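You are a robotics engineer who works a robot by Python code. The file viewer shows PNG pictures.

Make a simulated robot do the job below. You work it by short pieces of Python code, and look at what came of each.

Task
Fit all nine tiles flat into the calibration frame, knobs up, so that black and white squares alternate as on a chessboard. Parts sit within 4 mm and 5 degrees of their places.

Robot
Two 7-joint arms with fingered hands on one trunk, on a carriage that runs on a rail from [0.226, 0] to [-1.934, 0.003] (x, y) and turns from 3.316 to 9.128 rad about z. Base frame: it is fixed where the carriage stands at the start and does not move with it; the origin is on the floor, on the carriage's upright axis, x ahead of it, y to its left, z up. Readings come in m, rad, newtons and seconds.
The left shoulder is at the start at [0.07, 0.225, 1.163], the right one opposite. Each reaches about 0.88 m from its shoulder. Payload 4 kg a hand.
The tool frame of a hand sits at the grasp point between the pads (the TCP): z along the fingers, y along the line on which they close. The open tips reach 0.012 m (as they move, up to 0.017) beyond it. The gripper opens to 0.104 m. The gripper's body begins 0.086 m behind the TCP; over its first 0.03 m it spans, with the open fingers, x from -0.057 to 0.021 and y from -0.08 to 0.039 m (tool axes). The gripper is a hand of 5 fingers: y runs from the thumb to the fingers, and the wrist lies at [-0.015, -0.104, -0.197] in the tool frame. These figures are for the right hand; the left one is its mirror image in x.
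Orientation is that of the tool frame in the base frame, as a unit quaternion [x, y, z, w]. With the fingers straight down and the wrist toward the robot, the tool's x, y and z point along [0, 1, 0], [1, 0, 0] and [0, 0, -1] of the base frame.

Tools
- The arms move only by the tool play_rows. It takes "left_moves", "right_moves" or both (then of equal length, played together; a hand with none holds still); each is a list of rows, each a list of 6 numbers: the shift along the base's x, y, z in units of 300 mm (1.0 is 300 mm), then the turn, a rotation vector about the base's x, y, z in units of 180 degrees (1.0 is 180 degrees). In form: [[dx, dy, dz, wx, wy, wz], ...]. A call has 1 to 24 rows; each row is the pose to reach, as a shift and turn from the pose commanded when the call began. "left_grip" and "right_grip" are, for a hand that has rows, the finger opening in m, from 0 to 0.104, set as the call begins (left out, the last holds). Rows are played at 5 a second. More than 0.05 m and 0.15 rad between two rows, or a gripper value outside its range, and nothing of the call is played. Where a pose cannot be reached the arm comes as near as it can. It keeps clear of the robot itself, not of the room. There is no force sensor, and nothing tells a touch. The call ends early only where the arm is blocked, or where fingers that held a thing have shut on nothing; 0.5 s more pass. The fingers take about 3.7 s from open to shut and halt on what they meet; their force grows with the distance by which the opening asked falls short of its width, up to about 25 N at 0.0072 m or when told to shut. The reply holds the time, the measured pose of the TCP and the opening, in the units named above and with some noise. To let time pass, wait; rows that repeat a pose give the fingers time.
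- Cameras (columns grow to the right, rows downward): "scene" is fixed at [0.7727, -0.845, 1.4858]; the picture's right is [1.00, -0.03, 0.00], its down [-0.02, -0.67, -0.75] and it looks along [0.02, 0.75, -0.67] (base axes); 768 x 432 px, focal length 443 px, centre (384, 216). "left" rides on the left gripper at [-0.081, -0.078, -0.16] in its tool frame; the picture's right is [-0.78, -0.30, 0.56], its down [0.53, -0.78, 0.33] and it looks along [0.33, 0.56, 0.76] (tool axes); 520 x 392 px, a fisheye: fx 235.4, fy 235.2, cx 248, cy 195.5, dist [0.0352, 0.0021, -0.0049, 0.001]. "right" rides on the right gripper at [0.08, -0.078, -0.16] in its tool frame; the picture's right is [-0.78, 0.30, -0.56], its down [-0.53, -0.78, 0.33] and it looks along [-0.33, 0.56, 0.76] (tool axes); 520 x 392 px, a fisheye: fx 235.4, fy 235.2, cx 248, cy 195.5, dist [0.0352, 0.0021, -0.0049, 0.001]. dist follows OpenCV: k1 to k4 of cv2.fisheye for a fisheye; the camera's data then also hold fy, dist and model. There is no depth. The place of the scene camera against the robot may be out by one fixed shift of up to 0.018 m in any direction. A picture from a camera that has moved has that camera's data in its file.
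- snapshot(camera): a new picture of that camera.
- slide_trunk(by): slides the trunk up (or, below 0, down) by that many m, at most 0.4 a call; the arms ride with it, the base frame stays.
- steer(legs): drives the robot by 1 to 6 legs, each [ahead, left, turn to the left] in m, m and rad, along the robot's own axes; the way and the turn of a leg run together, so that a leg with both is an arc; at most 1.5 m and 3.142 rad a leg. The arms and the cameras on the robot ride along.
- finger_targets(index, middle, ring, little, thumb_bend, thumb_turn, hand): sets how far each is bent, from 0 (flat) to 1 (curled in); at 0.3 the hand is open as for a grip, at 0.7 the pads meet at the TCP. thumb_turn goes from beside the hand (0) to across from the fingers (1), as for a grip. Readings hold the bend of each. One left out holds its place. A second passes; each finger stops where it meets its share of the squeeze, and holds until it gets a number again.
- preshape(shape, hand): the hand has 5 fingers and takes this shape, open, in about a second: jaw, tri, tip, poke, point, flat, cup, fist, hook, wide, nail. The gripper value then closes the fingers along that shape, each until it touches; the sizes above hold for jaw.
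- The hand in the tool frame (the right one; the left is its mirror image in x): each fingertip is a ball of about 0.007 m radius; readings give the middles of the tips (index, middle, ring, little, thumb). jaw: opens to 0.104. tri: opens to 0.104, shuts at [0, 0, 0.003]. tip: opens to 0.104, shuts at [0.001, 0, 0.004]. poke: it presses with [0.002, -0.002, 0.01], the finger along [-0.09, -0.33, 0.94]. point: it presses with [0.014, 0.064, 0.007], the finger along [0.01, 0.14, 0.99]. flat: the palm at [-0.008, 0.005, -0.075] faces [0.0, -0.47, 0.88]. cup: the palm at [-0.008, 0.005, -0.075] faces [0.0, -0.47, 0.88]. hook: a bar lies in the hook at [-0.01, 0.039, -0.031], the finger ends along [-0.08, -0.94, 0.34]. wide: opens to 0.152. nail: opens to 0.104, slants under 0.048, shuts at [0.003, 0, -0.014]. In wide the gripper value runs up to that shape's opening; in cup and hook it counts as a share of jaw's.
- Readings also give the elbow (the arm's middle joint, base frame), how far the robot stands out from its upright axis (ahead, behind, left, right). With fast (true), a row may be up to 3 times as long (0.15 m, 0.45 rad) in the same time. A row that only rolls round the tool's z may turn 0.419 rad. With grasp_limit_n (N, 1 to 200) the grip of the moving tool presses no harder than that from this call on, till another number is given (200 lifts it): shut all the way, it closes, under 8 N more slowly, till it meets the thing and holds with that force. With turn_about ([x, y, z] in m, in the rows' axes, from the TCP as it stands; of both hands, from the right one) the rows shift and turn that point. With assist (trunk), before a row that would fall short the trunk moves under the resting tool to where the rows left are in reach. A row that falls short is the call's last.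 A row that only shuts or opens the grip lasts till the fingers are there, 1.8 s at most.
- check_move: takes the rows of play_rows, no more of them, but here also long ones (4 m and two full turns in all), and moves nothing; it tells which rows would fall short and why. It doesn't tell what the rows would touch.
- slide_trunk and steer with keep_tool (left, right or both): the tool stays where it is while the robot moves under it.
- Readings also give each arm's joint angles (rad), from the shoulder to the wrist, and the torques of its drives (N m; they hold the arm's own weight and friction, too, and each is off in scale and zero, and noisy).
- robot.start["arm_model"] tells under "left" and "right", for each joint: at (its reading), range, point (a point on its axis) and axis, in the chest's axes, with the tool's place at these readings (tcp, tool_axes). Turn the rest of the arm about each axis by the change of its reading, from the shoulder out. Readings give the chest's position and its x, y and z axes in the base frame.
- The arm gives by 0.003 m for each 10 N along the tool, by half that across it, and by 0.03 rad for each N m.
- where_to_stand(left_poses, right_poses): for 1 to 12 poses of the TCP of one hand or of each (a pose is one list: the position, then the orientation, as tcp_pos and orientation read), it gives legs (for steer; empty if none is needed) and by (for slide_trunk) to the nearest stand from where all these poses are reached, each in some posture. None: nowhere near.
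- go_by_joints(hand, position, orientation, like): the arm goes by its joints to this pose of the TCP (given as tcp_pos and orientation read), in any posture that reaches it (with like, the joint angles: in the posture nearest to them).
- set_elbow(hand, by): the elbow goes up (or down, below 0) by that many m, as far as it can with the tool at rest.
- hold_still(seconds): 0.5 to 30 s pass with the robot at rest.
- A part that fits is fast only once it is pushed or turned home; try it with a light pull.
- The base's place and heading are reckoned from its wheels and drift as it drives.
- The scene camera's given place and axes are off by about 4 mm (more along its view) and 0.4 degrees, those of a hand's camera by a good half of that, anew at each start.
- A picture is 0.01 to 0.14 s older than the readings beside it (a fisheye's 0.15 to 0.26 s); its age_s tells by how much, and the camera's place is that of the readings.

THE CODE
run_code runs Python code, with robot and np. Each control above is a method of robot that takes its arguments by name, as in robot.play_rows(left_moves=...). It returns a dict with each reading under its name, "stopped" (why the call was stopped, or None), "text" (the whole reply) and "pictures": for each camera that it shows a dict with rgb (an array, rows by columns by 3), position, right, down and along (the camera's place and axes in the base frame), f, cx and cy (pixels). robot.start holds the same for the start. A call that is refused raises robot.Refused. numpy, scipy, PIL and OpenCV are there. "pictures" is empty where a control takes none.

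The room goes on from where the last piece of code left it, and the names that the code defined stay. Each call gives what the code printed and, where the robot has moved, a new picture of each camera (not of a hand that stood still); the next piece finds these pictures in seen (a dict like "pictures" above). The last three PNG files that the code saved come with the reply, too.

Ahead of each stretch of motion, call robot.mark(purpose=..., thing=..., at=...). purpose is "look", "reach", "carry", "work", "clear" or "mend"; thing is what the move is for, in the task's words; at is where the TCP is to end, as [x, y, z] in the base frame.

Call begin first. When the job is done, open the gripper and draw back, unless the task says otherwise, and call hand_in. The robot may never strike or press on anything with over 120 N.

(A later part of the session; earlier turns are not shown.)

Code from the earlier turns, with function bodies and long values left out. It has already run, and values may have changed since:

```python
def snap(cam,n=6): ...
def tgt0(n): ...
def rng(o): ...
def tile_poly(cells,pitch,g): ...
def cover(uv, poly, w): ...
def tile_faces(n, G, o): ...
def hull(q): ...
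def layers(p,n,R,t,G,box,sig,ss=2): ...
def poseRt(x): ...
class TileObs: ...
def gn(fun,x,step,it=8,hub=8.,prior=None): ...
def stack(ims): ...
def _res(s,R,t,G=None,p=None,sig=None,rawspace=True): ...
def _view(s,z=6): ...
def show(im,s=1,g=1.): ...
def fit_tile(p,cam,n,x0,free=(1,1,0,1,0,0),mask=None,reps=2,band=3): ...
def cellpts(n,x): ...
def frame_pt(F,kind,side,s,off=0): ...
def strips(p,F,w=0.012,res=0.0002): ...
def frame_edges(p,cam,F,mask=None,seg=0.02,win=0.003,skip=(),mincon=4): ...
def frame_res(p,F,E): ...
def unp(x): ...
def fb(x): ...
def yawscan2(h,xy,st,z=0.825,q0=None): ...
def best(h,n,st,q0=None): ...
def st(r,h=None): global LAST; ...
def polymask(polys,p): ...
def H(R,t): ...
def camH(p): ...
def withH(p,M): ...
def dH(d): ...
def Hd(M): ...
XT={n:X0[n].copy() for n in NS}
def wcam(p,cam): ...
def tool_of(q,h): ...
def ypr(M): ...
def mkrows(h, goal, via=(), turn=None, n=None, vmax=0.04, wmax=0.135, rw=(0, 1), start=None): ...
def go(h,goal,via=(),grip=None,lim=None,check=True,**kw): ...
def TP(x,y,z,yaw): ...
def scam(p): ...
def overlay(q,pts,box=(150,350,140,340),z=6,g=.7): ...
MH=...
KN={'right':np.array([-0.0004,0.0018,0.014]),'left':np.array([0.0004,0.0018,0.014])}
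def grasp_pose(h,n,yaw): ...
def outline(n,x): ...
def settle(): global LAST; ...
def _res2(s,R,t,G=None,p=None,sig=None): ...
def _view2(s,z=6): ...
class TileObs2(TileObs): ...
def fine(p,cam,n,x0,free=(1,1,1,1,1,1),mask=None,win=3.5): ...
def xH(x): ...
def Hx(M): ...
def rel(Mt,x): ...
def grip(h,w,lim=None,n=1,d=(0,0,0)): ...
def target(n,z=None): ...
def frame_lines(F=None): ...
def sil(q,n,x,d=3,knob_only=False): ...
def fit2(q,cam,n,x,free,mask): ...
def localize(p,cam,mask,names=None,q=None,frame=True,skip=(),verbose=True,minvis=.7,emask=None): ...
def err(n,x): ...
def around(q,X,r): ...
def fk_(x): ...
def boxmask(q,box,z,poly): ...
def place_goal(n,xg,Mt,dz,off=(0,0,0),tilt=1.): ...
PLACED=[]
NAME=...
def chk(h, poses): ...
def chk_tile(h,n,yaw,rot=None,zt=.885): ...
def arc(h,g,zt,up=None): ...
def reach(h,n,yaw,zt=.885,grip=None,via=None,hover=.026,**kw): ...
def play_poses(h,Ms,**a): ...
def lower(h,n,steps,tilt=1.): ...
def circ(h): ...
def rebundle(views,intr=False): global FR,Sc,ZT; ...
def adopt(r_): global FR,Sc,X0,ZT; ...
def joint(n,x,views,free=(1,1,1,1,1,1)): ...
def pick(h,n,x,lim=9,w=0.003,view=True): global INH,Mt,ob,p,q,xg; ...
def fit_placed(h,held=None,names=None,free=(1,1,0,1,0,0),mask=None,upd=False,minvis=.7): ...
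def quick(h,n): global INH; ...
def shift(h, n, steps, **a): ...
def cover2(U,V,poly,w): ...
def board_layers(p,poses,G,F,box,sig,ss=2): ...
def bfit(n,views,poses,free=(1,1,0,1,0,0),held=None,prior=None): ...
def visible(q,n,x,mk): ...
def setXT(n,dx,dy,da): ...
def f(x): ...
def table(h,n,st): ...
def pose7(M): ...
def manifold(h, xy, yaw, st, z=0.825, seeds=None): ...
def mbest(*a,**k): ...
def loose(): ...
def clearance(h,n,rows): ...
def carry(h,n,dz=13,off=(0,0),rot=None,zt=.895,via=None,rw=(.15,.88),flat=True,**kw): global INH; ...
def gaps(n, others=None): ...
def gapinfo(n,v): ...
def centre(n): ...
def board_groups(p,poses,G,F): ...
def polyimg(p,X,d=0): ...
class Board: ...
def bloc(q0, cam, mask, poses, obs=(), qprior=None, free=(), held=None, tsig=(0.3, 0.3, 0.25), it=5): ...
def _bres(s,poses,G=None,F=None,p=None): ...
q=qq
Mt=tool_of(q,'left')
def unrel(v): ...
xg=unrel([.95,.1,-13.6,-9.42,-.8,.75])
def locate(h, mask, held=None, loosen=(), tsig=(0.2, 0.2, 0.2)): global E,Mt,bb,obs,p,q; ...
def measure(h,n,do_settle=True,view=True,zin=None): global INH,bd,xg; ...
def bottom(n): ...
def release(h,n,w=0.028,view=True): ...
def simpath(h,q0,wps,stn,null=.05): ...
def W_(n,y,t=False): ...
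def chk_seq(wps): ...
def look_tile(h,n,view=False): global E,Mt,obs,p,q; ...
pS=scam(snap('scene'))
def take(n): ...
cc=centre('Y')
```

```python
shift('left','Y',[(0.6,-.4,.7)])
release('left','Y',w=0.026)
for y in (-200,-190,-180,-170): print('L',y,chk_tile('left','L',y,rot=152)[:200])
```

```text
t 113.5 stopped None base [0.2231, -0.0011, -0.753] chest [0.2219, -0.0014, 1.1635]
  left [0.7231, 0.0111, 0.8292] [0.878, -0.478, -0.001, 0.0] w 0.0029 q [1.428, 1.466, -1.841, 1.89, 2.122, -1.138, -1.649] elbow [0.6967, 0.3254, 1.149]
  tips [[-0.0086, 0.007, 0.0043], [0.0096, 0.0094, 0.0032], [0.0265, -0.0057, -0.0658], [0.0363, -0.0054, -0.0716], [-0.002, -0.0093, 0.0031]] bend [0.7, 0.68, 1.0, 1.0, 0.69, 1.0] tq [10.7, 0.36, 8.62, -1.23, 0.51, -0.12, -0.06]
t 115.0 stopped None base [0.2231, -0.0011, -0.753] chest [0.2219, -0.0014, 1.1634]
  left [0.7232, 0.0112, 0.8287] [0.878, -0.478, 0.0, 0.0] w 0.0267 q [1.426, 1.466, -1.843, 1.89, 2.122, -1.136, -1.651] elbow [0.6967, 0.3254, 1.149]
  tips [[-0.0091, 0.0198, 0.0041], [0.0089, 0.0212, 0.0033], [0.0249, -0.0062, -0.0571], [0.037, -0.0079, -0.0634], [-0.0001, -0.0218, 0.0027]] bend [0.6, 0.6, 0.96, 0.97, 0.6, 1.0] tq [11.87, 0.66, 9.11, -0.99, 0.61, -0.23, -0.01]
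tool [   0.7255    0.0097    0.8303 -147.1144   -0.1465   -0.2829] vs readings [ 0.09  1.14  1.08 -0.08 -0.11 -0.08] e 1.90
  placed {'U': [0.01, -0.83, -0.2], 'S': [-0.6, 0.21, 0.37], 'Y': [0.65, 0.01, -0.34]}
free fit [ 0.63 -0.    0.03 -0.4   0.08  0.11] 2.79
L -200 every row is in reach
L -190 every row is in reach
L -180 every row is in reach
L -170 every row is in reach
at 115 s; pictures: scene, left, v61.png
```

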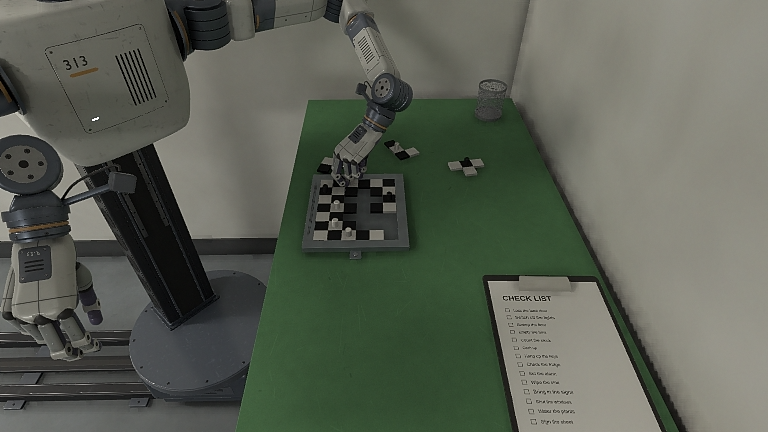

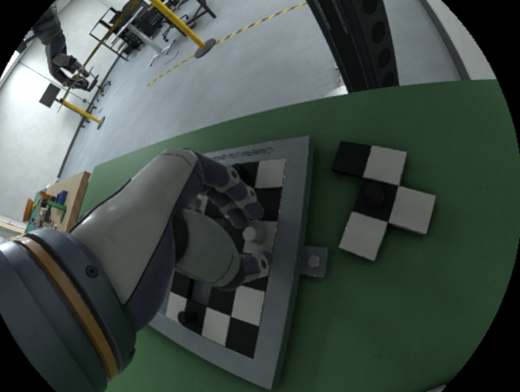

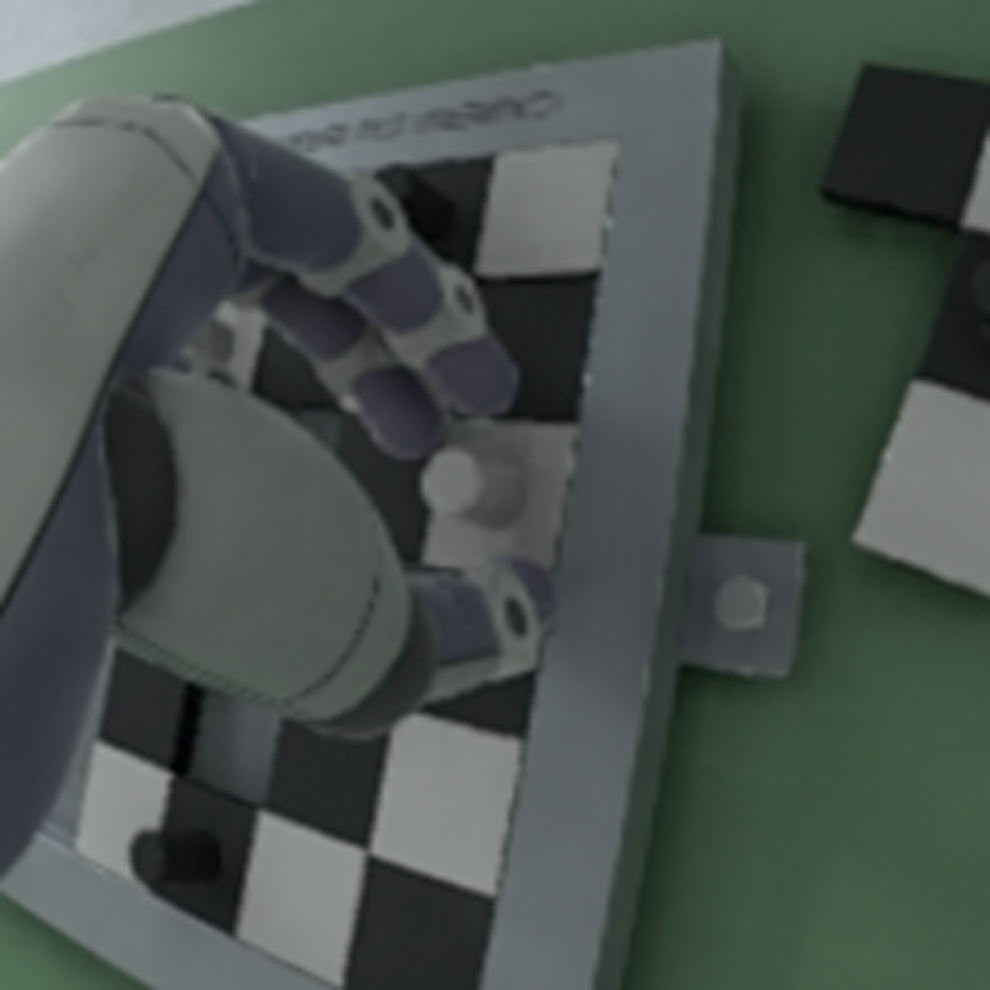

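```python
KEEP=[(q,'left',MH['left'],list(PLACED))]
x,e=reach('left','L',-192,rw=(.1,.95))
```

```text
9 rows t 117.3 stopped None base [0.2231, -0.0011, -0.753] chest [0.2219, -0.0012, 1.1631]
  left [0.8407, 0.1662, 0.848] [-0.628, 0.778, 0.0, -0.003] w 0.0266 q [1.506, 1.431, -1.857, 1.415, 1.93, -1.796, -2.648] elbow [0.7029, 0.3144, 1.1553]
  tips [[-0.0091, 0.0198, 0.0041], [0.0089, 0.0212, 0.0033], [0.0255, -0.0069, -0.0549], [0.036, -0.0081, -0.0622], [-0.0001, -0.0218, 0.0027]] bend [0.6, 0.6, 0.95, 0.96, 0.6, 1.0] tq [11.94, -0.51, 8.53, -1.93, 0.19, -0.75, 0.04]
left tiles [('L', 2.8, 0.02)] shift mm [ 1.6 -0.3  1.2] rot mrad [-2.9 -0.5 -3. ]
   edges ['i0 n3 -0.01']
tool [  0.8448   0.1629   0.8501 167.7688  -0.3406  -0.0467]
L moved by [-0.01 -0.    0.   -0.02] 2.81
at 118 s; pictures: scene, left
```

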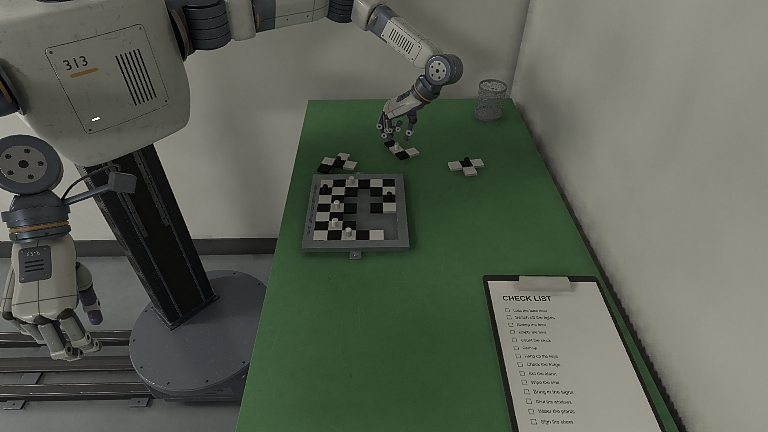

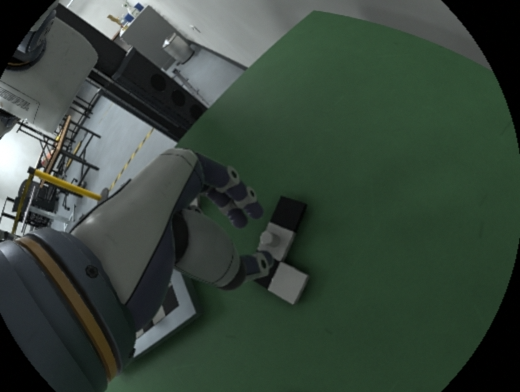

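```python
KN['left']=np.array([-0.0002,0.0015,0.0138])
pick('left','L',x,lim=10,w=0.0)
```

```text
4 rows t 119.0 stopped None base [0.2231, -0.0011, -0.753] chest [0.222, -0.0014, 1.1631]
  left [0.8384, 0.167, 0.8223] [-0.628, 0.778, 0.003, 0.001] w 0.0266 q [1.449, 1.408, -1.874, 1.398, 1.932, -1.728, -2.66] elbow [0.7073, 0.3083, 1.1484]
  tips [[-0.0091, 0.0198, 0.0041], [0.0089, 0.0212, 0.0033], [0.0255, -0.0069, -0.0549], [0.036, -0.0081, -0.0622], [-0.0001, -0.0218, 0.0027]] bend [0.6, 0.6, 0.95, 0.96, 0.6, 1.0] tq [12.35, 0.58, 8.24, -1.93, 0.25, -0.64, -0.04]
t 120.7 stopped None base [0.2231, -0.0011, -0.753] chest [0.222, -0.0014, 1.1631]
  left [0.8384, 0.1671, 0.8224] [-0.628, 0.778, 0.003, 0.001] w 0.0019 q [1.449, 1.408, -1.874, 1.398, 1.932, -1.728, -2.66] elbow [0.7073, 0.3083, 1.1484]
  tips [[-0.0095, 0.0072, 0.0043], [0.0083, 0.009, 0.004], [0.0255, -0.0077, -0.0608], [0.0359, -0.0071, -0.0676], [0.0004, -0.0116, 0.0034]] bend [0.69, 0.68, 0.99, 1.0, 0.69, 1.0] tq [12.62, 0.32, 8.42, -2.03, 0.29, -0.71, 0.0]
tips circle (array([0.19, 0.3 ]), np.float64(11.9))
tips circle (array([0.19, 0.3 ]), np.float64(11.9)) [[-0.0095, 0.0072, 0.0043], [0.0083, 0.009, 0.004], [0.0253, -0.0052, -0.0642], [0.0367, -0.0062, -0.0684], [0.0004, -0.0116, 0.0034]] 0.0018
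left tiles [] shift mm [ 0. -0. -0.] rot mrad [1.  0.  1.8]
   edges ['o0 n4 -0.01']
tool [  0.8427   0.1612   0.8236 167.9221   0.2578   0.0022] planned knob [   1.84   -2.12  -13.8  -140.43    0.25    0.06]
gripped [   2.02    0.67  -13.39 -137.2     0.14   -0.2 ] 1.99 [0.0979 0.2004 0.22  ]
at 121 s; pictures: scene, left, v62.png
```

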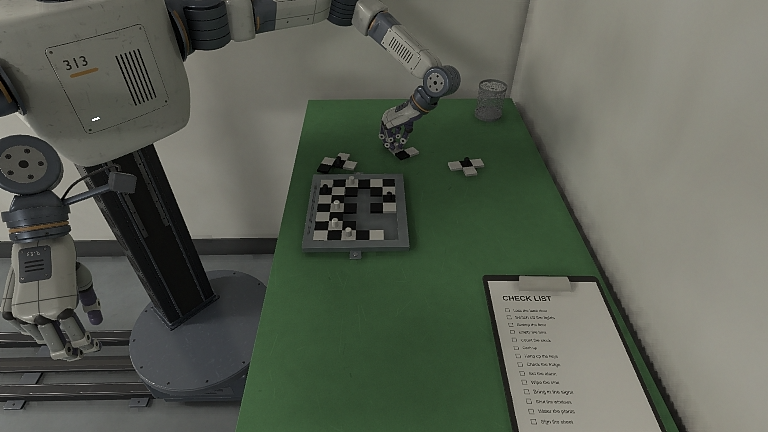

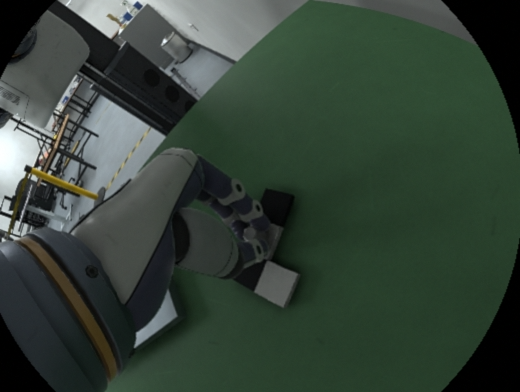

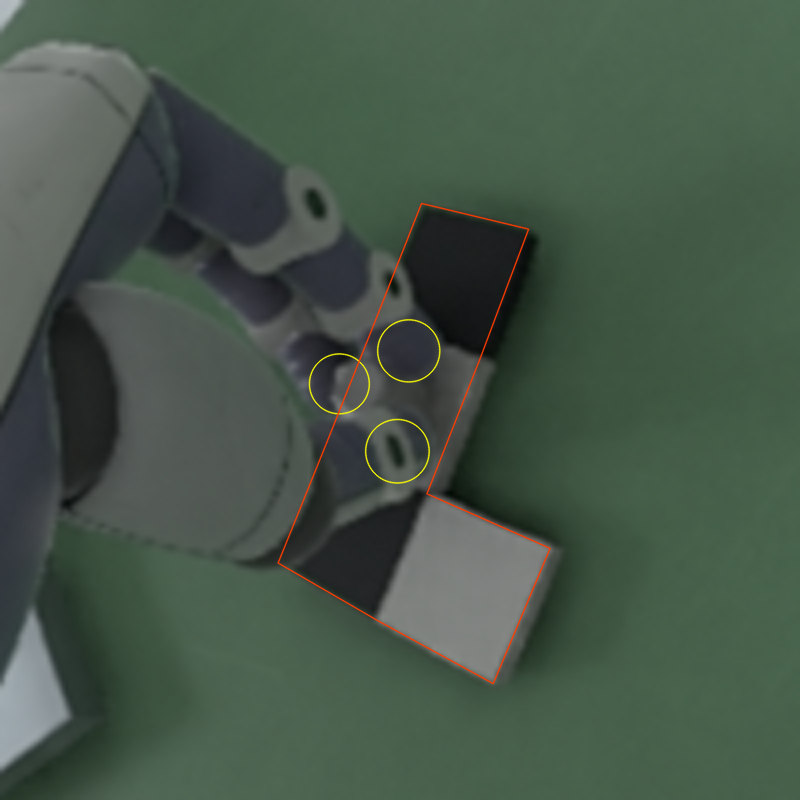

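```python
carry('left','L',13,(-.3,-.3),rot=152,wmax=.135,rw=(.1,.9),n=24)
measure('left','L')
pS=scam(snap('scene')); show(overlay(pS,frame_lines()+[(outline('L',xg),None)],box=around(pS,xg[:3],40),z=11))
```

```text
Traceback (most recent call last):
  File "code79", line 2, in <module>
    carry('left','L',13,(-.3,-.3),rot=152,wmax=.135,rw=(.1,.9),n=24)
    ~~~~~^^^^^^^^^^^^^^^^^^^^^^^^^^^^^^^^^^^^^^^^^^^^^^^^^^^^^^^^^^^
TypeError: carry() got multiple values for argument 'n'
at 121 s; pictures: none, as the robot has not moved
```

```python
_mk=mkrows
def mkrows(h,goal,via=(),**kw):
    rows=_mk(h,goal,via,**kw)
    if len(rows)>24: kw['n']=24; rows=_mk(h,goal,via,**kw)
    d=np.diff(np.array([[0]*6]+rows),axis=0); a,b=np.linalg.norm(d[:,:3],axis=1).max()*.3,np.linalg.norm(d[:,3:],axis=1).max()*np.pi
    assert a<.0495 and b<.149,(a,b)
    return rows
carry('left','L',13,(-.3,-.3),rot=152,wmax=.135,rw=(.1,.9))
measure('left','L')
pS=scam(snap('scene')); show(overlay(pS,frame_lines()+[(outline('L',xg),None)],box=around(pS,xg[:3],40),z=11))
```

```text
least distance to a knob 23.7
23 rows t 126.2 stopped None base [0.2231, -0.0011, -0.753] chest [0.2222, -0.0014, 1.1632]
  left [0.8053, -0.1395, 0.8399] [0.917, 0.4, -0.002, 0.001] w 0.0021 q [1.433, 1.203, -1.822, 2.042, 0.719, -0.913, 1.19] elbow [0.7402, 0.2479, 1.1408]
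  tips [[-0.0109, 0.0072, 0.0042], [0.0092, 0.009, 0.0034], [0.0262, -0.0043, -0.0651], [0.0362, -0.005, -0.0706], [0.0001, -0.01, 0.0034]] bend [0.69, 0.69, 1.0, 1.0, 0.69, 1.0] tq [17.06, 0.21, 10.07, -0.91, -0.64, 0.1, 0.05]
tool [  0.8079  -0.1403   0.841  -43.0588  -0.4063   0.1416] vs readings [-0.45  0.42  1.83 -0.15 -0.19  0.1 ] e 2.68
  placed {'U': [0.2, -0.43, -0.16], 'I': [-0.29, -0.43, -0.16], 'Fb': [-0.1, 0.09, -0.39], 'T5': [-0.45, -0.17, -0.09]}
  tips (array([-0.29,  1.87]), np.float64(11.87)) [-10.9   7.2   4.2   9.2   9.    3.4   0.1 -10.    3.4]
  fit [   2.42    0.88  -13.35 -133.84    1.3    -0.48] 3.29 ERR [-2.42  2.12 12.08  3.37  0.21 -1.1 ] depth fixed [-2.4   2.1  12.04  3.4   0.18 -0.24]
  fit [   2.42    0.88  -13.36 -133.83    1.22   -0.46] 3.29 ERR [-2.42  2.12 12.07  3.38  0.17 -1.03] depth fixed [-2.41  2.13 12.04  3.36  0.15 -1.07]
  gaps {'wall+x': 0.19, 'I-x': -0.03, 'U+y': -2.6, 'wall-y': 1.76}
at 127 s; pictures: scene, left, v63.png, v64.png
```

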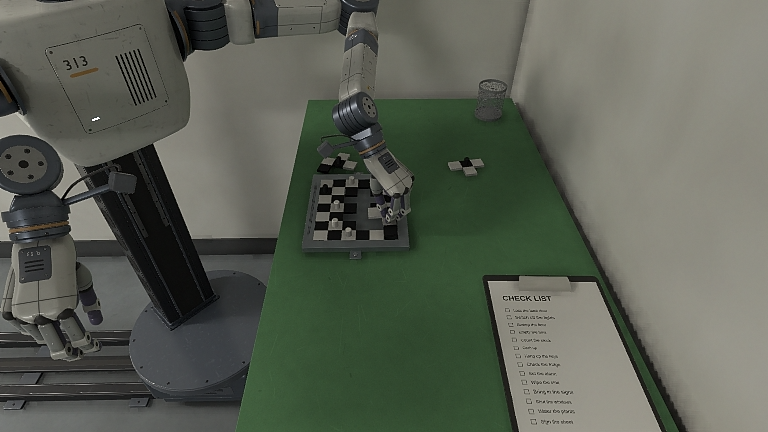

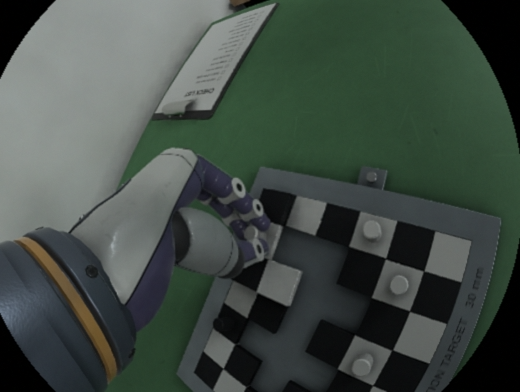

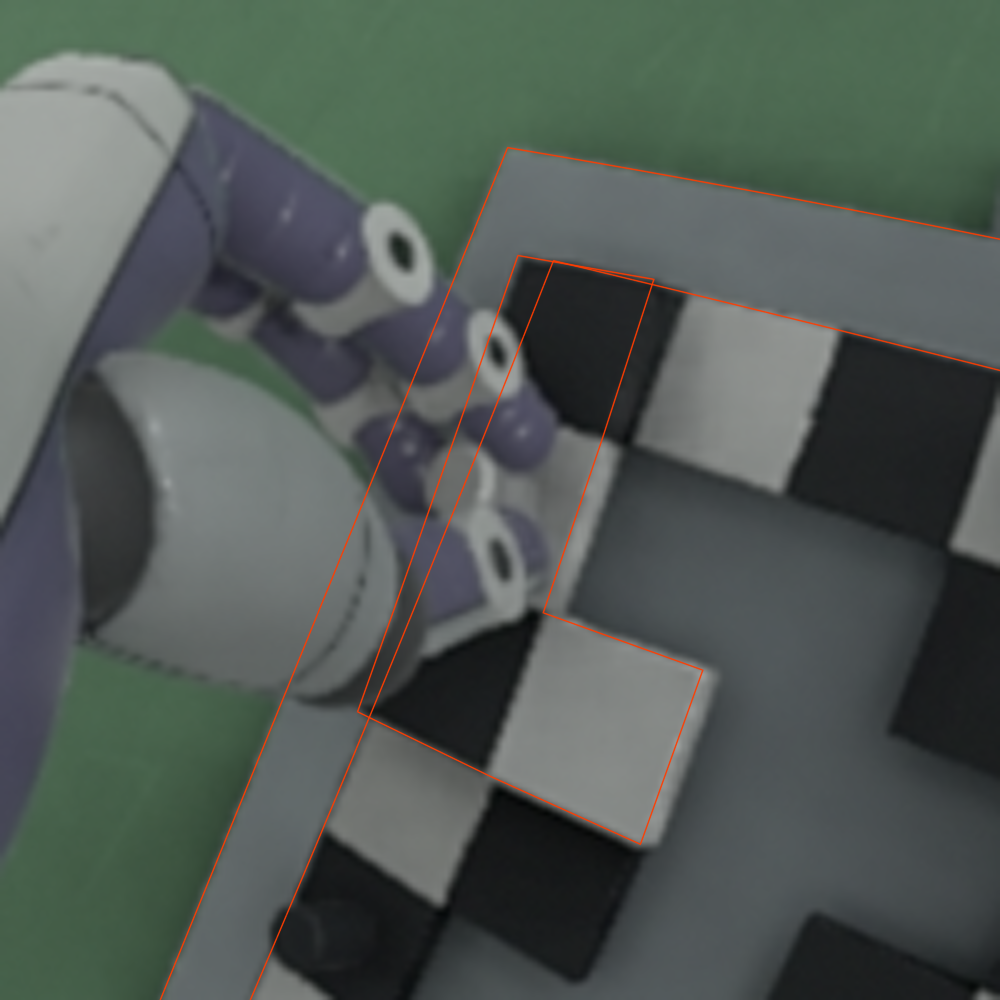

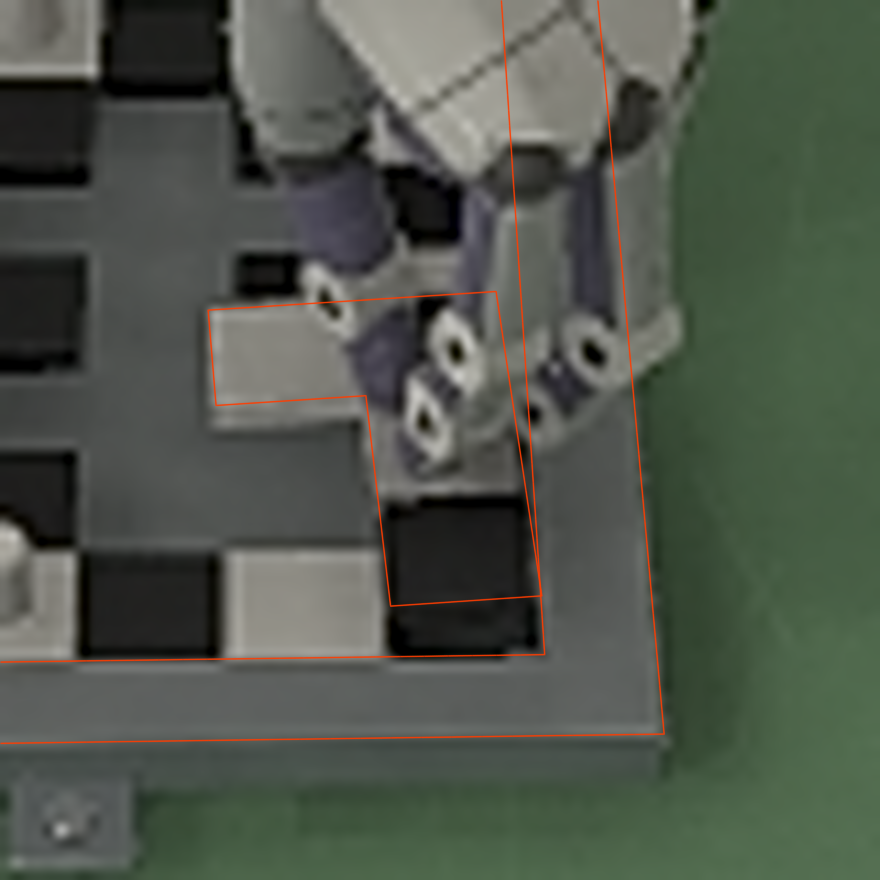

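```python
take('L'); take('L'); cc=centre('L'); print(cc,gapinfo('L',cc))
play_poses('left',[place_goal('L',xg,Mt,dz,cc+[0,0,o],0) for dz,o in ((11,1.2),(9.3,0))])
measure('left','L',view=False)
```

```text
[-0.37  0.    0.02] {'wall+x': 0.9, 'I-x': 0.91, 'U+y': 0.5, 'wall-y': 0.49}
t 127.5 stopped None base [0.2231, -0.0011, -0.753] chest [0.222, -0.0013, 1.1632]
  left [0.8082, -0.1409, 0.8378] [0.928, 0.373, -0.001, 0.002] w 0.0023 q [1.435, 1.206, -1.827, 2.021, 0.747, -0.86, 1.115] elbow [0.7389, 0.2498, 1.1389]
  tips [[-0.0109, 0.0072, 0.0042], [0.0088, 0.0085, 0.0038], [0.0262, -0.0043, -0.0651], [0.0362, -0.005, -0.0706], [0.0011, -0.0099, 0.0032]] bend [0.69, 0.69, 1.0, 1.0, 0.69, 1.0] tq [18.12, 0.04, 10.1, -1.1, -0.45, 0.15, -0.02]
tool [  0.8101  -0.1422   0.8388 -46.3164  -0.4482   0.187 ] vs readings [-0.54 -0.51  0.13 -0.11 -0.21 -0.05] e 2.86
  placed {'U': [0.21, -0.36, -0.15], 'I': [-0.3, -0.44, -0.18], 'Fb': [-0.07, 0.13, -0.36], 'T5': [-0.43, -0.14, -0.07]}
  tips (array([0.13, 2.18]), np.float64(12.12)) [-10.9   7.2   4.2   9.3  10.1   4.6   1.1  -9.9   3.2]
  fit [   2.71    0.92  -12.99 -137.41    1.46   -0.71] 3.56 ERR [-0.02 -0.16 10.19 -3.45  0.05 -1.36] depth fixed [ 0.2  -0.41  9.83 -3.42  1.78 -8.71]
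  fit [   2.72    0.92  -13.03 -137.39    1.32   -0.56] 3.55 ERR [-0.01 -0.17 10.16 -3.43  0.06 -1.15] depth fixed [ 0.12 -0.15  9.83 -3.45 -0.1  -0.65]
  gaps {'wall+x': -2.27, 'I-x': -1.22, 'U+y': -1.87, 'wall-y': -0.56}
at 128 s; pictures: scene, left
```

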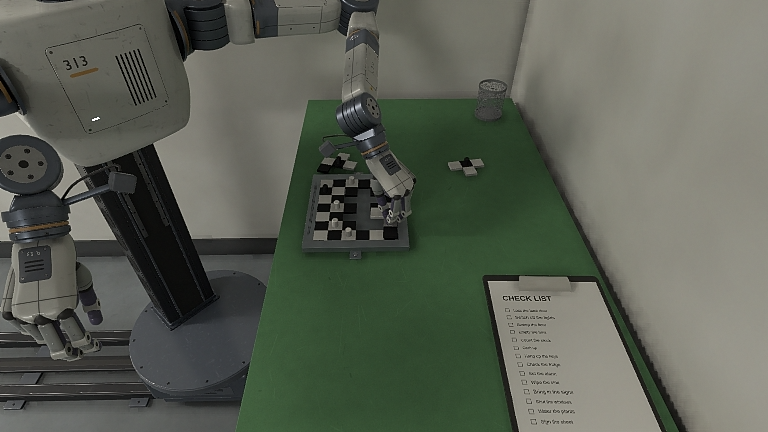

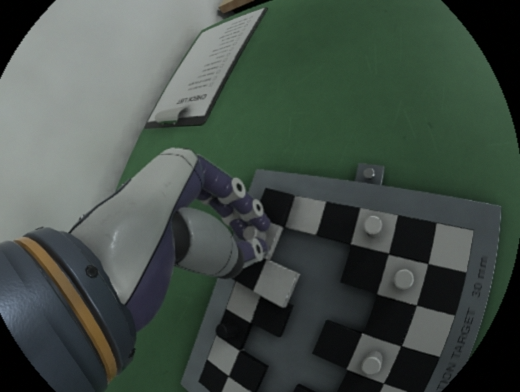

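```python
def wait_static(h,nmax=6):
    last=np.array(LAST[h+'_fingertips'])[[0,1,4]]; k=0
    for i in range(nmax):
        settle(); cur=np.array(LAST[h+'_fingertips'])[[0,1,4]]; print(LAST['time_s'],circ(h),(cur*1e3).ravel(),LAST[h+'_width'],LAST[h+'_bend'])
        k=k+1 if np.allclose(cur,last,atol=1e-6) else 0; last=cur
        if k>=2: return True
    return False
ok=wait_static('left'); measure('left','L',do_settle=False,view=False)
```

```text
128.5 (array([0.13, 2.18]), np.float64(12.12)) [-10.9   7.2   4.2   9.3  10.1   4.6   1.1  -9.9   3.2] 0.0023 [0.69, 0.69, 1.0, 1.0, 0.69, 1.0]
129.0 (array([0.7 , 1.18]), np.float64(11.93)) [ -9.6   7.2   4.9   9.7   9.    4.2  -0.4 -10.7   2.1] 0.0023 [0.68, 0.68, 1.0, 1.0, 0.68, 1.0]
129.5 (array([0.7 , 1.18]), np.float64(11.93)) [ -9.6   7.2   4.9   9.7   9.    4.2  -0.4 -10.7   2.1] 0.0023 [0.68, 0.68, 1.0, 1.0, 0.68, 1.0]
130.0 (array([0.7 , 1.18]), np.float64(11.93)) [ -9.6   7.2   4.9   9.7   9.    4.2  -0.4 -10.7   2.1] 0.0023 [0.68, 0.68, 1.0, 1.0, 0.68, 1.0]
tool [  0.8101  -0.1422   0.8389 -46.3026  -0.4644   0.1774] vs readings [-0.59 -0.5   0.22 -0.1  -0.23 -0.05] e 2.84
  placed {'U': [0.2, -0.37, -0.14], 'I': [-0.29, -0.44, -0.16], 'Fb': [-0.08, 0.13, -0.37], 'T5': [-0.42, -0.12, -0.06]}
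  tips (array([0.7 , 1.18]), np.float64(11.93)) [ -9.6   7.2   4.9   9.7   9.    4.2  -0.4 -10.7   2.1]
  fit [   2.47    1.02  -13.09 -136.57    3.12    0.95] 3.61 ERR [-0.16  0.11 10.18 -2.61  2.38 -1.42] depth fixed [-0.19  0.11 10.25 -2.56  2.43 -1.32]
  fit [   2.44    1.    -13.04 -136.43    2.98    1.33] 3.63 ERR [-0.19  0.11 10.23 -2.46  2.56 -1.06] depth fixed [-0.2   0.1  10.25 -2.51  2.55 -1.21]
  gaps {'wall+x': -1.51, 'I-x': -0.69, 'U+y': -1.79, 'wall-y': 0.22}
at 130 s; pictures: scene
```

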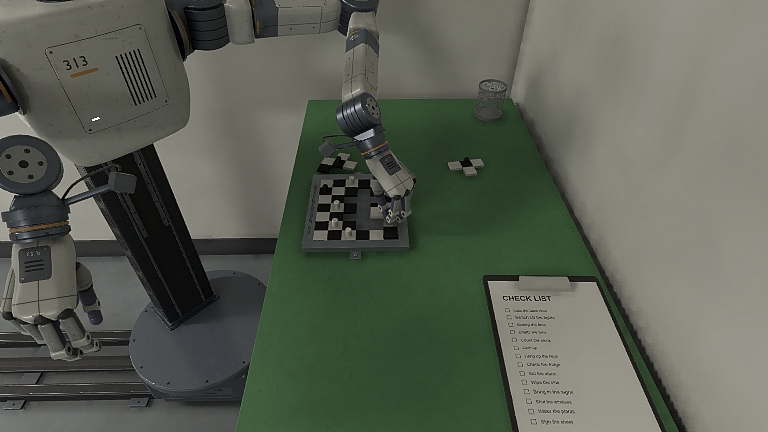

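```python
play_poses('left',[place_goal('L',xg,Mt,dz,cc+[0,0,o],t) for dz,o,t in ((9.6,-1.2,.5),(8.8,0,1))])
measure('left','L',view=False)
```

```text
t 130.7 stopped None base [0.2231, -0.0011, -0.753] chest [0.222, -0.0012, 1.1632]
  left [0.8079, -0.1394, 0.8353] [0.919, 0.394, -0.022, 0.016] w 0.0023 q [1.414, 1.225, -1.815, 2.025, 0.731, -0.833, 1.175] elbow [0.7355, 0.2565, 1.1369]
  tips [[-0.0096, 0.0072, 0.0049], [0.0097, 0.009, 0.0042], [0.0262, -0.0043, -0.0651], [0.0362, -0.005, -0.0706], [-0.0004, -0.0107, 0.0021]] bend [0.68, 0.68, 1.0, 1.0, 0.68, 1.0] tq [16.51, 0.87, 10.65, -0.69, -0.59, 0.16, 0.02]
tool [  0.8099  -0.1407   0.8373 -43.7547  -2.9648   1.6453] vs readings [-0.5   0.6   0.53 -0.07 -0.27  0.09] e 2.88
  placed {'U': [0.17, -0.35, -0.19], 'I': [-0.21, -0.43, -0.19], 'Fb': [-0.06, 0.1, -0.27], 'T5': [-0.43, -0.13, -0.07]}
  tips (array([0.7 , 1.18]), np.float64(11.93)) [ -9.6   7.2   4.9   9.7   9.    4.2  -0.4 -10.7   2.1]
  fit [   2.43    1.09  -13.15 -137.23    3.45    1.02] 3.7 ERR [-0.57  1.22  8.56 -0.72  0.24 -0.01] depth fixed [-0.61  1.22  8.62 -0.63  0.31  0.25]
  fit [   2.43    1.09  -13.15 -137.23    3.46    1.02] 3.7 ERR [-0.57  1.22  8.56 -0.72  0.24 -0.01] depth fixed [-0.61  1.21  8.62 -0.64  0.35  0.19]
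  gaps {'wall+x': 0.55, 'I-x': 0.21, 'U+y': -1.16, 'wall-y': 1.56}
at 131 s; pictures: scene
```

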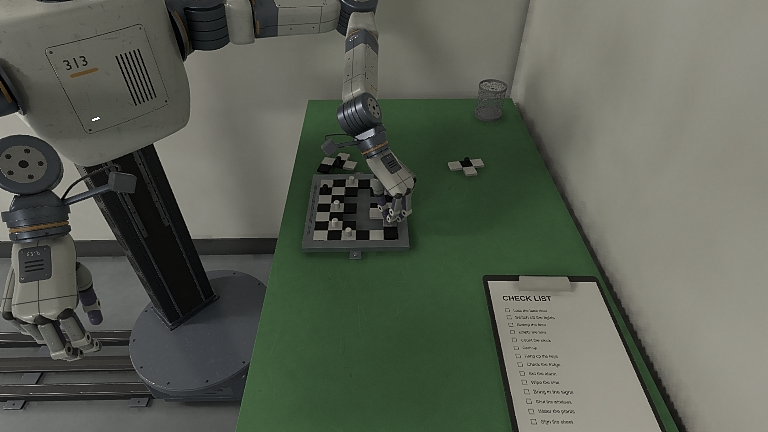

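```python
play_poses('left',[place_goal('L',xg,Mt,dz,(-.4,.05,-.1),0) for dz in (8.2,6.8,4.8)])
measure('left','L')
```

```text
t 132.1 stopped None base [0.2231, -0.0011, -0.753] chest [0.222, -0.0013, 1.1632]
  left [0.8089, -0.1405, 0.8322] [0.918, 0.396, -0.022, 0.016] w 0.0023 q [1.403, 1.215, -1.813, 2.018, 0.717, -0.836, 1.194] elbow [0.7359, 0.2524, 1.136]
  tips [[-0.0096, 0.0072, 0.0049], [0.0097, 0.009, 0.0042], [0.0262, -0.0043, -0.0651], [0.0362, -0.005, -0.0706], [-0.0004, -0.0107, 0.0021]] bend [0.68, 0.68, 1.0, 1.0, 0.68, 1.0] tq [16.66, 0.19, 10.11, -1.01, -0.58, 0.14, 0.04]
tool [  0.8102  -0.1425   0.8336 -43.2721  -2.9161   1.6349] vs readings [-0.26  0.01 -0.03 -0.12 -0.2   0.08] e 2.81
  placed {'U': [0.25, -0.35, -0.03], 'I': [-0.32, -0.39, -0.19], 'Fb': [-0.05, 0.12, -0.37], 'T5': [-0.46, -0.14, -0.07]}
  tips (array([0.7 , 1.18]), np.float64(11.93)) [ -9.6   7.2   4.9   9.7   9.    4.2  -0.4 -10.7   2.1]
  fit [   2.42    1.17  -13.47 -137.46    3.17    0.75] 3.55 ERR [-0.22 -0.51  4.54 -0.46 -0.1   0.  ] depth fixed [-0.35 -0.5   4.86 -0.37  0.28 -0.54]
  fit [   2.42    1.17  -13.47 -137.46    3.19    0.74] 3.55 ERR [-0.22 -0.51  4.54 -0.46 -0.09 -0.02] depth fixed [-0.35 -0.49  4.86 -0.34  0.32 -0.53]
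  gaps {'wall+x': 0.41, 'I-x': 0.76, 'U+y': 0.82, 'wall-y': -0.14}
at 133 s; pictures: scene, left, v65.png
```

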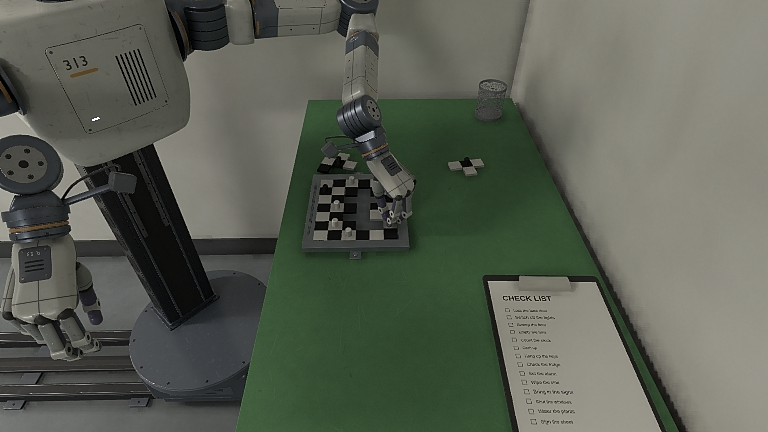

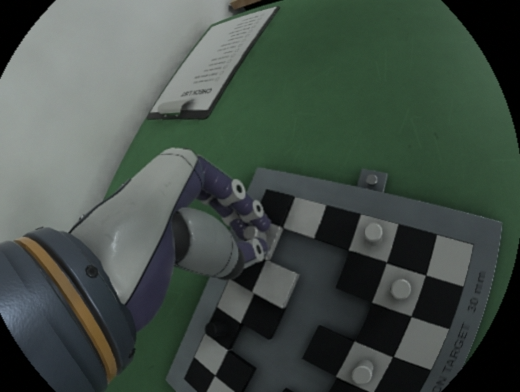

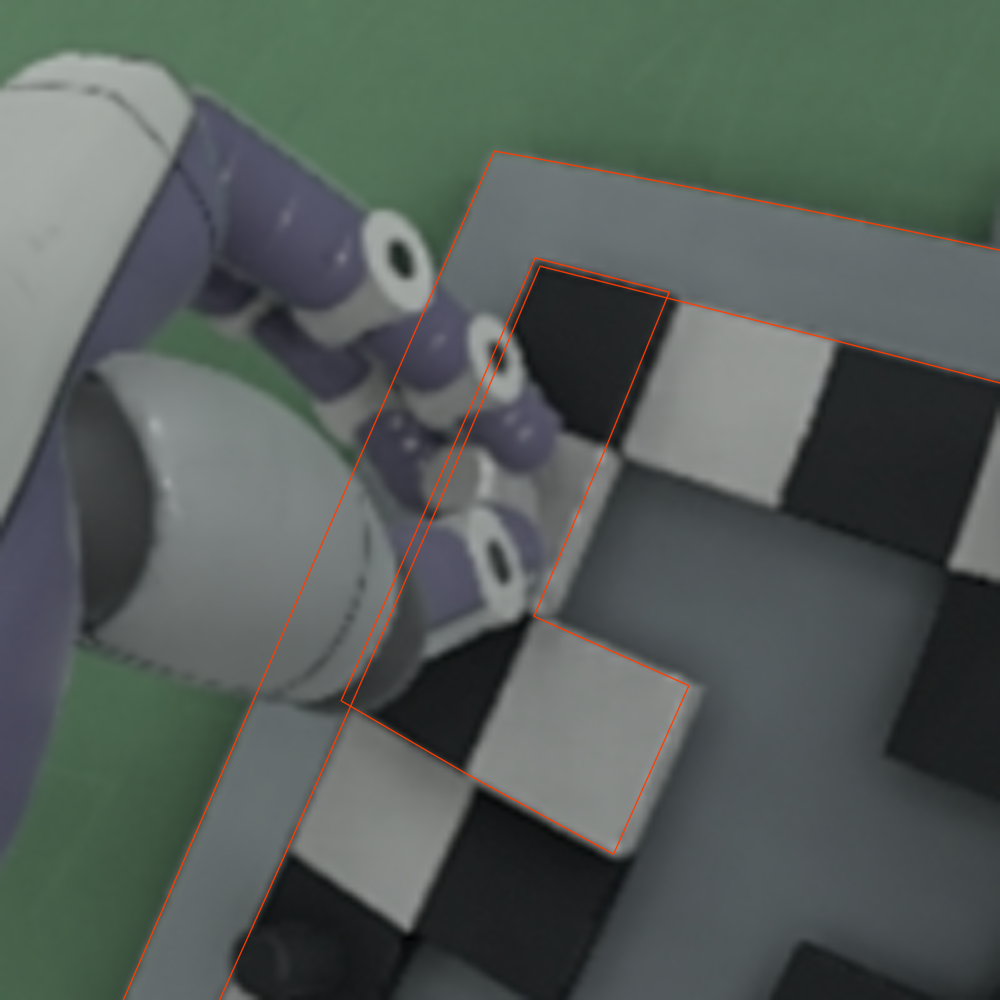

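```python
shift('left','L',[(2.2,0,-.2),(0.2,.2,-.1)])
release('left','L',w=0.026); KEEP.append((q,'left',MH['left'],list(PLACED)))
for m,x in release.poses.items(): XT[m]=x
for y in (0,15,30,45): print('T4',y,chk_tile('left','T4',y,rot=-190)[:200])
for y in (-200,-180,-160,-140,-120): print('Fa',y,chk_tile('left','Fa',y,rot=106.5)[:200])
for n in ('T4','Fa'): cc=centre(n); print(n,cc,gapinfo(n,cc))
```

```text
t 133.4 stopped None base [0.2231, -0.0011, -0.753] chest [0.222, -0.0014, 1.1632]
  left [0.8093, -0.1405, 0.8282] [0.918, 0.396, -0.022, 0.017] w 0.0017 q [1.393, 1.213, -1.815, 2.012, 0.703, -0.827, 1.201] elbow [0.7379, 0.2503, 1.1373]
  tips [[-0.0091, 0.0075, 0.005], [0.0097, 0.009, 0.0042], [0.0262, -0.0043, -0.0651], [0.0362, -0.005, -0.0706], [-0.0004, -0.0107, 0.0021]] bend [0.68, 0.69, 1.0, 1.0, 0.69, 1.0] tq [16.33, 0.1, 10.07, -0.94, -0.6, 0.14, 0.04]
t 135.0 stopped None base [0.2231, -0.0011, -0.753] chest [0.222, -0.0014, 1.1632]
  left [0.8093, -0.1404, 0.8282] [0.917, 0.397, -0.022, 0.017] w 0.0241 q [1.393, 1.213, -1.815, 2.012, 0.705, -0.827, 1.201] elbow [0.7379, 0.2503, 1.1373]
  tips [[-0.0087, 0.02, 0.0035], [0.0084, 0.0201, 0.0039], [0.0251, -0.0059, -0.0561], [0.0366, -0.0081, -0.0627], [0.0, -0.0216, 0.0031]] bend [0.59, 0.6, 0.95, 0.97, 0.61, 1.0] tq [17.14, 0.62, 9.79, -0.87, -0.52, 0.08, -0.01]
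tool [  0.8104  -0.1416   0.829  -43.2504  -2.9213   1.6685] vs readings [ 0.61 -0.58  0.6  -0.05 -0.2  -0.01] e 2.90
  placed {'U': [0.2, -0.0, 0.05], 'I': [-0.2, -0.4, -0.14], 'Fb': [-0.0, 0.2, -0.37], 'T5': [-0.4, -0.13, -0.08], 'L': [-0.09, 0.73, 1.94]}
free fit [ 0.05  0.77 -0.42  1.97  0.18  0.15] 3.52
T4 0 every row is in reach
T4 15 every row is in reach
T4 30 every row is in reach
T4 45 every row is in reach
Fa -200 every row is in reach
Fa -180 every row is in reach
Fa -160 every row is in reach
Fa -140 every row is in reach
Fa -120 every row is in reach
T4 [ 0.25 -0.07 -0.12] {'U+x': 0.82, 'Y-x': 0.78, 'S-x': 1.53, 'U+y': 1.06, 'Y+y': 0.84, 'Fb-y': 0.92, 'U-y': 0.85}
Fa [-0.85 -0.27 -0.26] {'L+x': 0.17, 'U+x': 1.86, 'T5-x': 0.37, 'Fb-x': 0.26, 'L+y': 0.54, 'Fb+y': 1.11, 'I-y': 1.11, 'T5-y': 0.99}
at 135 s; pictures: scene, left, v66.png
```

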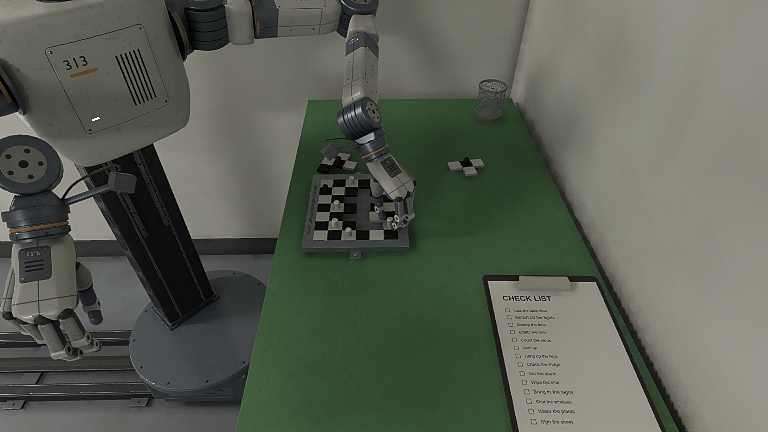

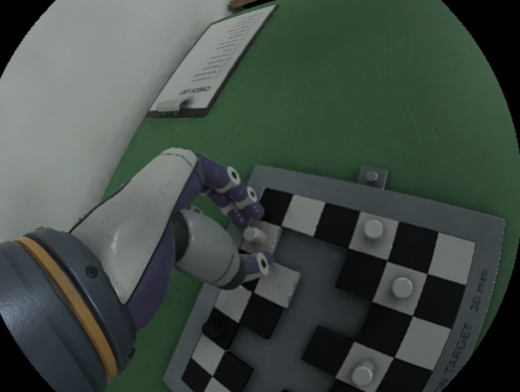

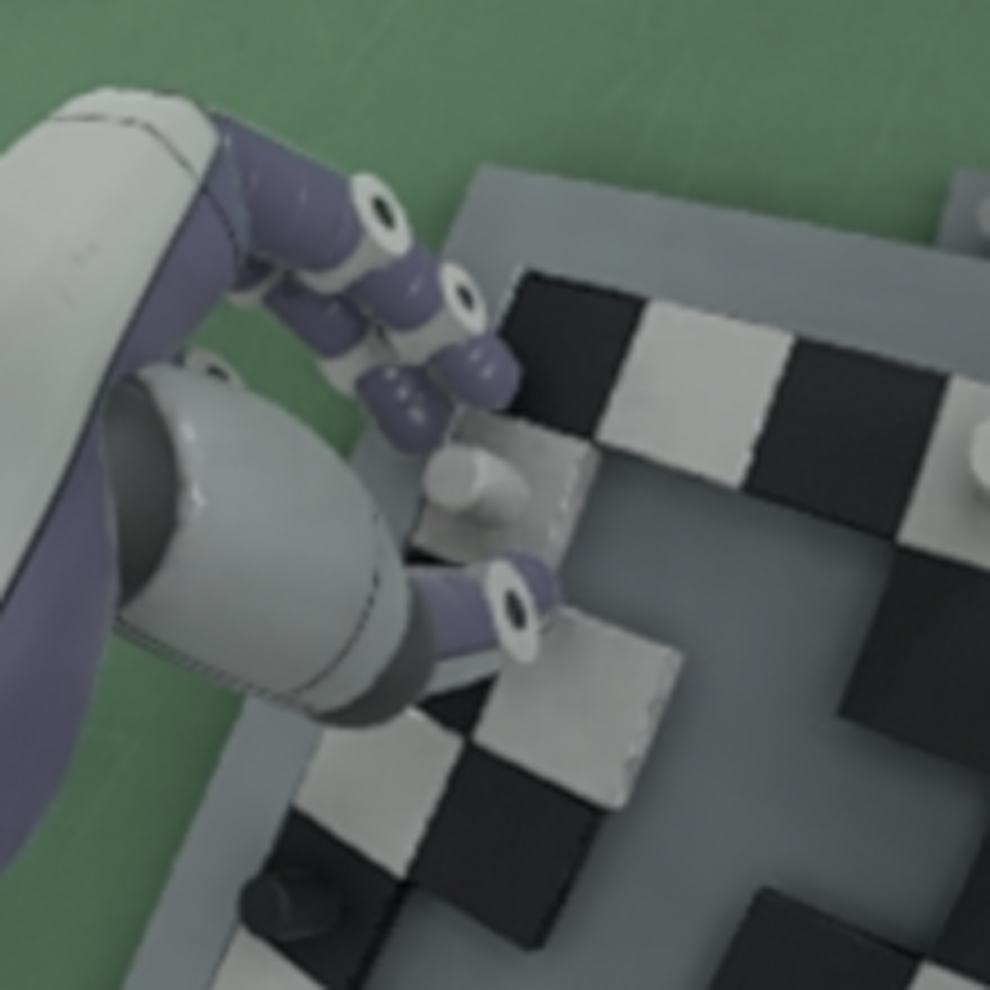

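```python
th=Mt[:3,:3]@np.array(LAST['left_fingertips'][4])+Mt[:3,3]; kn=XT['L'][:3]; print(th,kn,np.linalg.norm(th[:2]-kn[:2]))
u=np.array([np.cos(np.radians(-15)),np.sin(np.radians(-15)),0]); Ms=[]
for dist in (.0185,.0145,.0125,.0110):
    M=Mt.copy(); M[:2,3]+=(kn-u*dist-th)[:2]; Ms.append(M); print(M[:3,3]-Mt[:3,3])
robot.mark(purpose='mend',thing=NAME['L'],at=Ms[-1][:3,3].round(3).tolist())
play_poses('left',Ms); settle()
XT['L']=target('L')+[.0007,0,0,.5,0,0]
P_=locate('left',MH['left'],loosen=['L']); x,e,sd,_=bfit('L',[(q,'left',MH['left'],1)],P_,(1,1,1,1,1,1),held='L'); print('free fit',err('L',x),round(e,2))
show(overlay(q,[],box=around(q,XT['L'][:3],110),z=4.5))
```

```text
[ 0.7946 -0.127   0.8256] [ 0.8126 -0.1428  0.8156] 0.023938352812729078
[ 0.0001 -0.011   0.    ]
[ 0.004 -0.012  0.   ]
[ 0.0059 -0.0125  0.    ]
[ 0.0074 -0.0129  0.    ]
t 136.3 stopped None base [0.223, -0.0011, -0.753] chest [0.2218, -0.0013, 1.1634]
  left [0.8147, -0.1535, 0.8289] [0.917, 0.398, -0.022, 0.017] w 0.0264 q [1.431, 1.169, -1.85, 1.967, 0.724, -0.819, 1.206] elbow [0.7435, 0.2379, 1.14]
  tips [[-0.0087, 0.02, 0.0035], [0.0084, 0.0201, 0.0039], [0.0249, -0.0072, -0.0561], [0.0363, -0.008, -0.0625], [0.0001, -0.0219, 0.0028]] bend [0.59, 0.6, 0.95, 0.96, 0.59, 1.0] tq [18.02, 0.22, 10.35, -1.45, -0.72, 0.06, 0.01]
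tool [  0.8176  -0.1549   0.8292 -43.1775  -2.7664   1.6585] vs readings [ 0.04  0.79  1.17 -0.07 -0.03  0.04] e 3.36
  placed {'U': [0.22, 0.17, 0.1], 'I': [-0.17, -0.39, -0.11], 'Fb': [-0.06, 0.23, -0.19], 'T5': [-0.36, -0.15, -0.04], 'L': [-0.45, -0.11, -1.22]}
free fit [ 0.07 -0.34  1.98 -0.33  3.96 -5.6 ] 4.18
at 137 s; pictures: scene, left, v67.png
```

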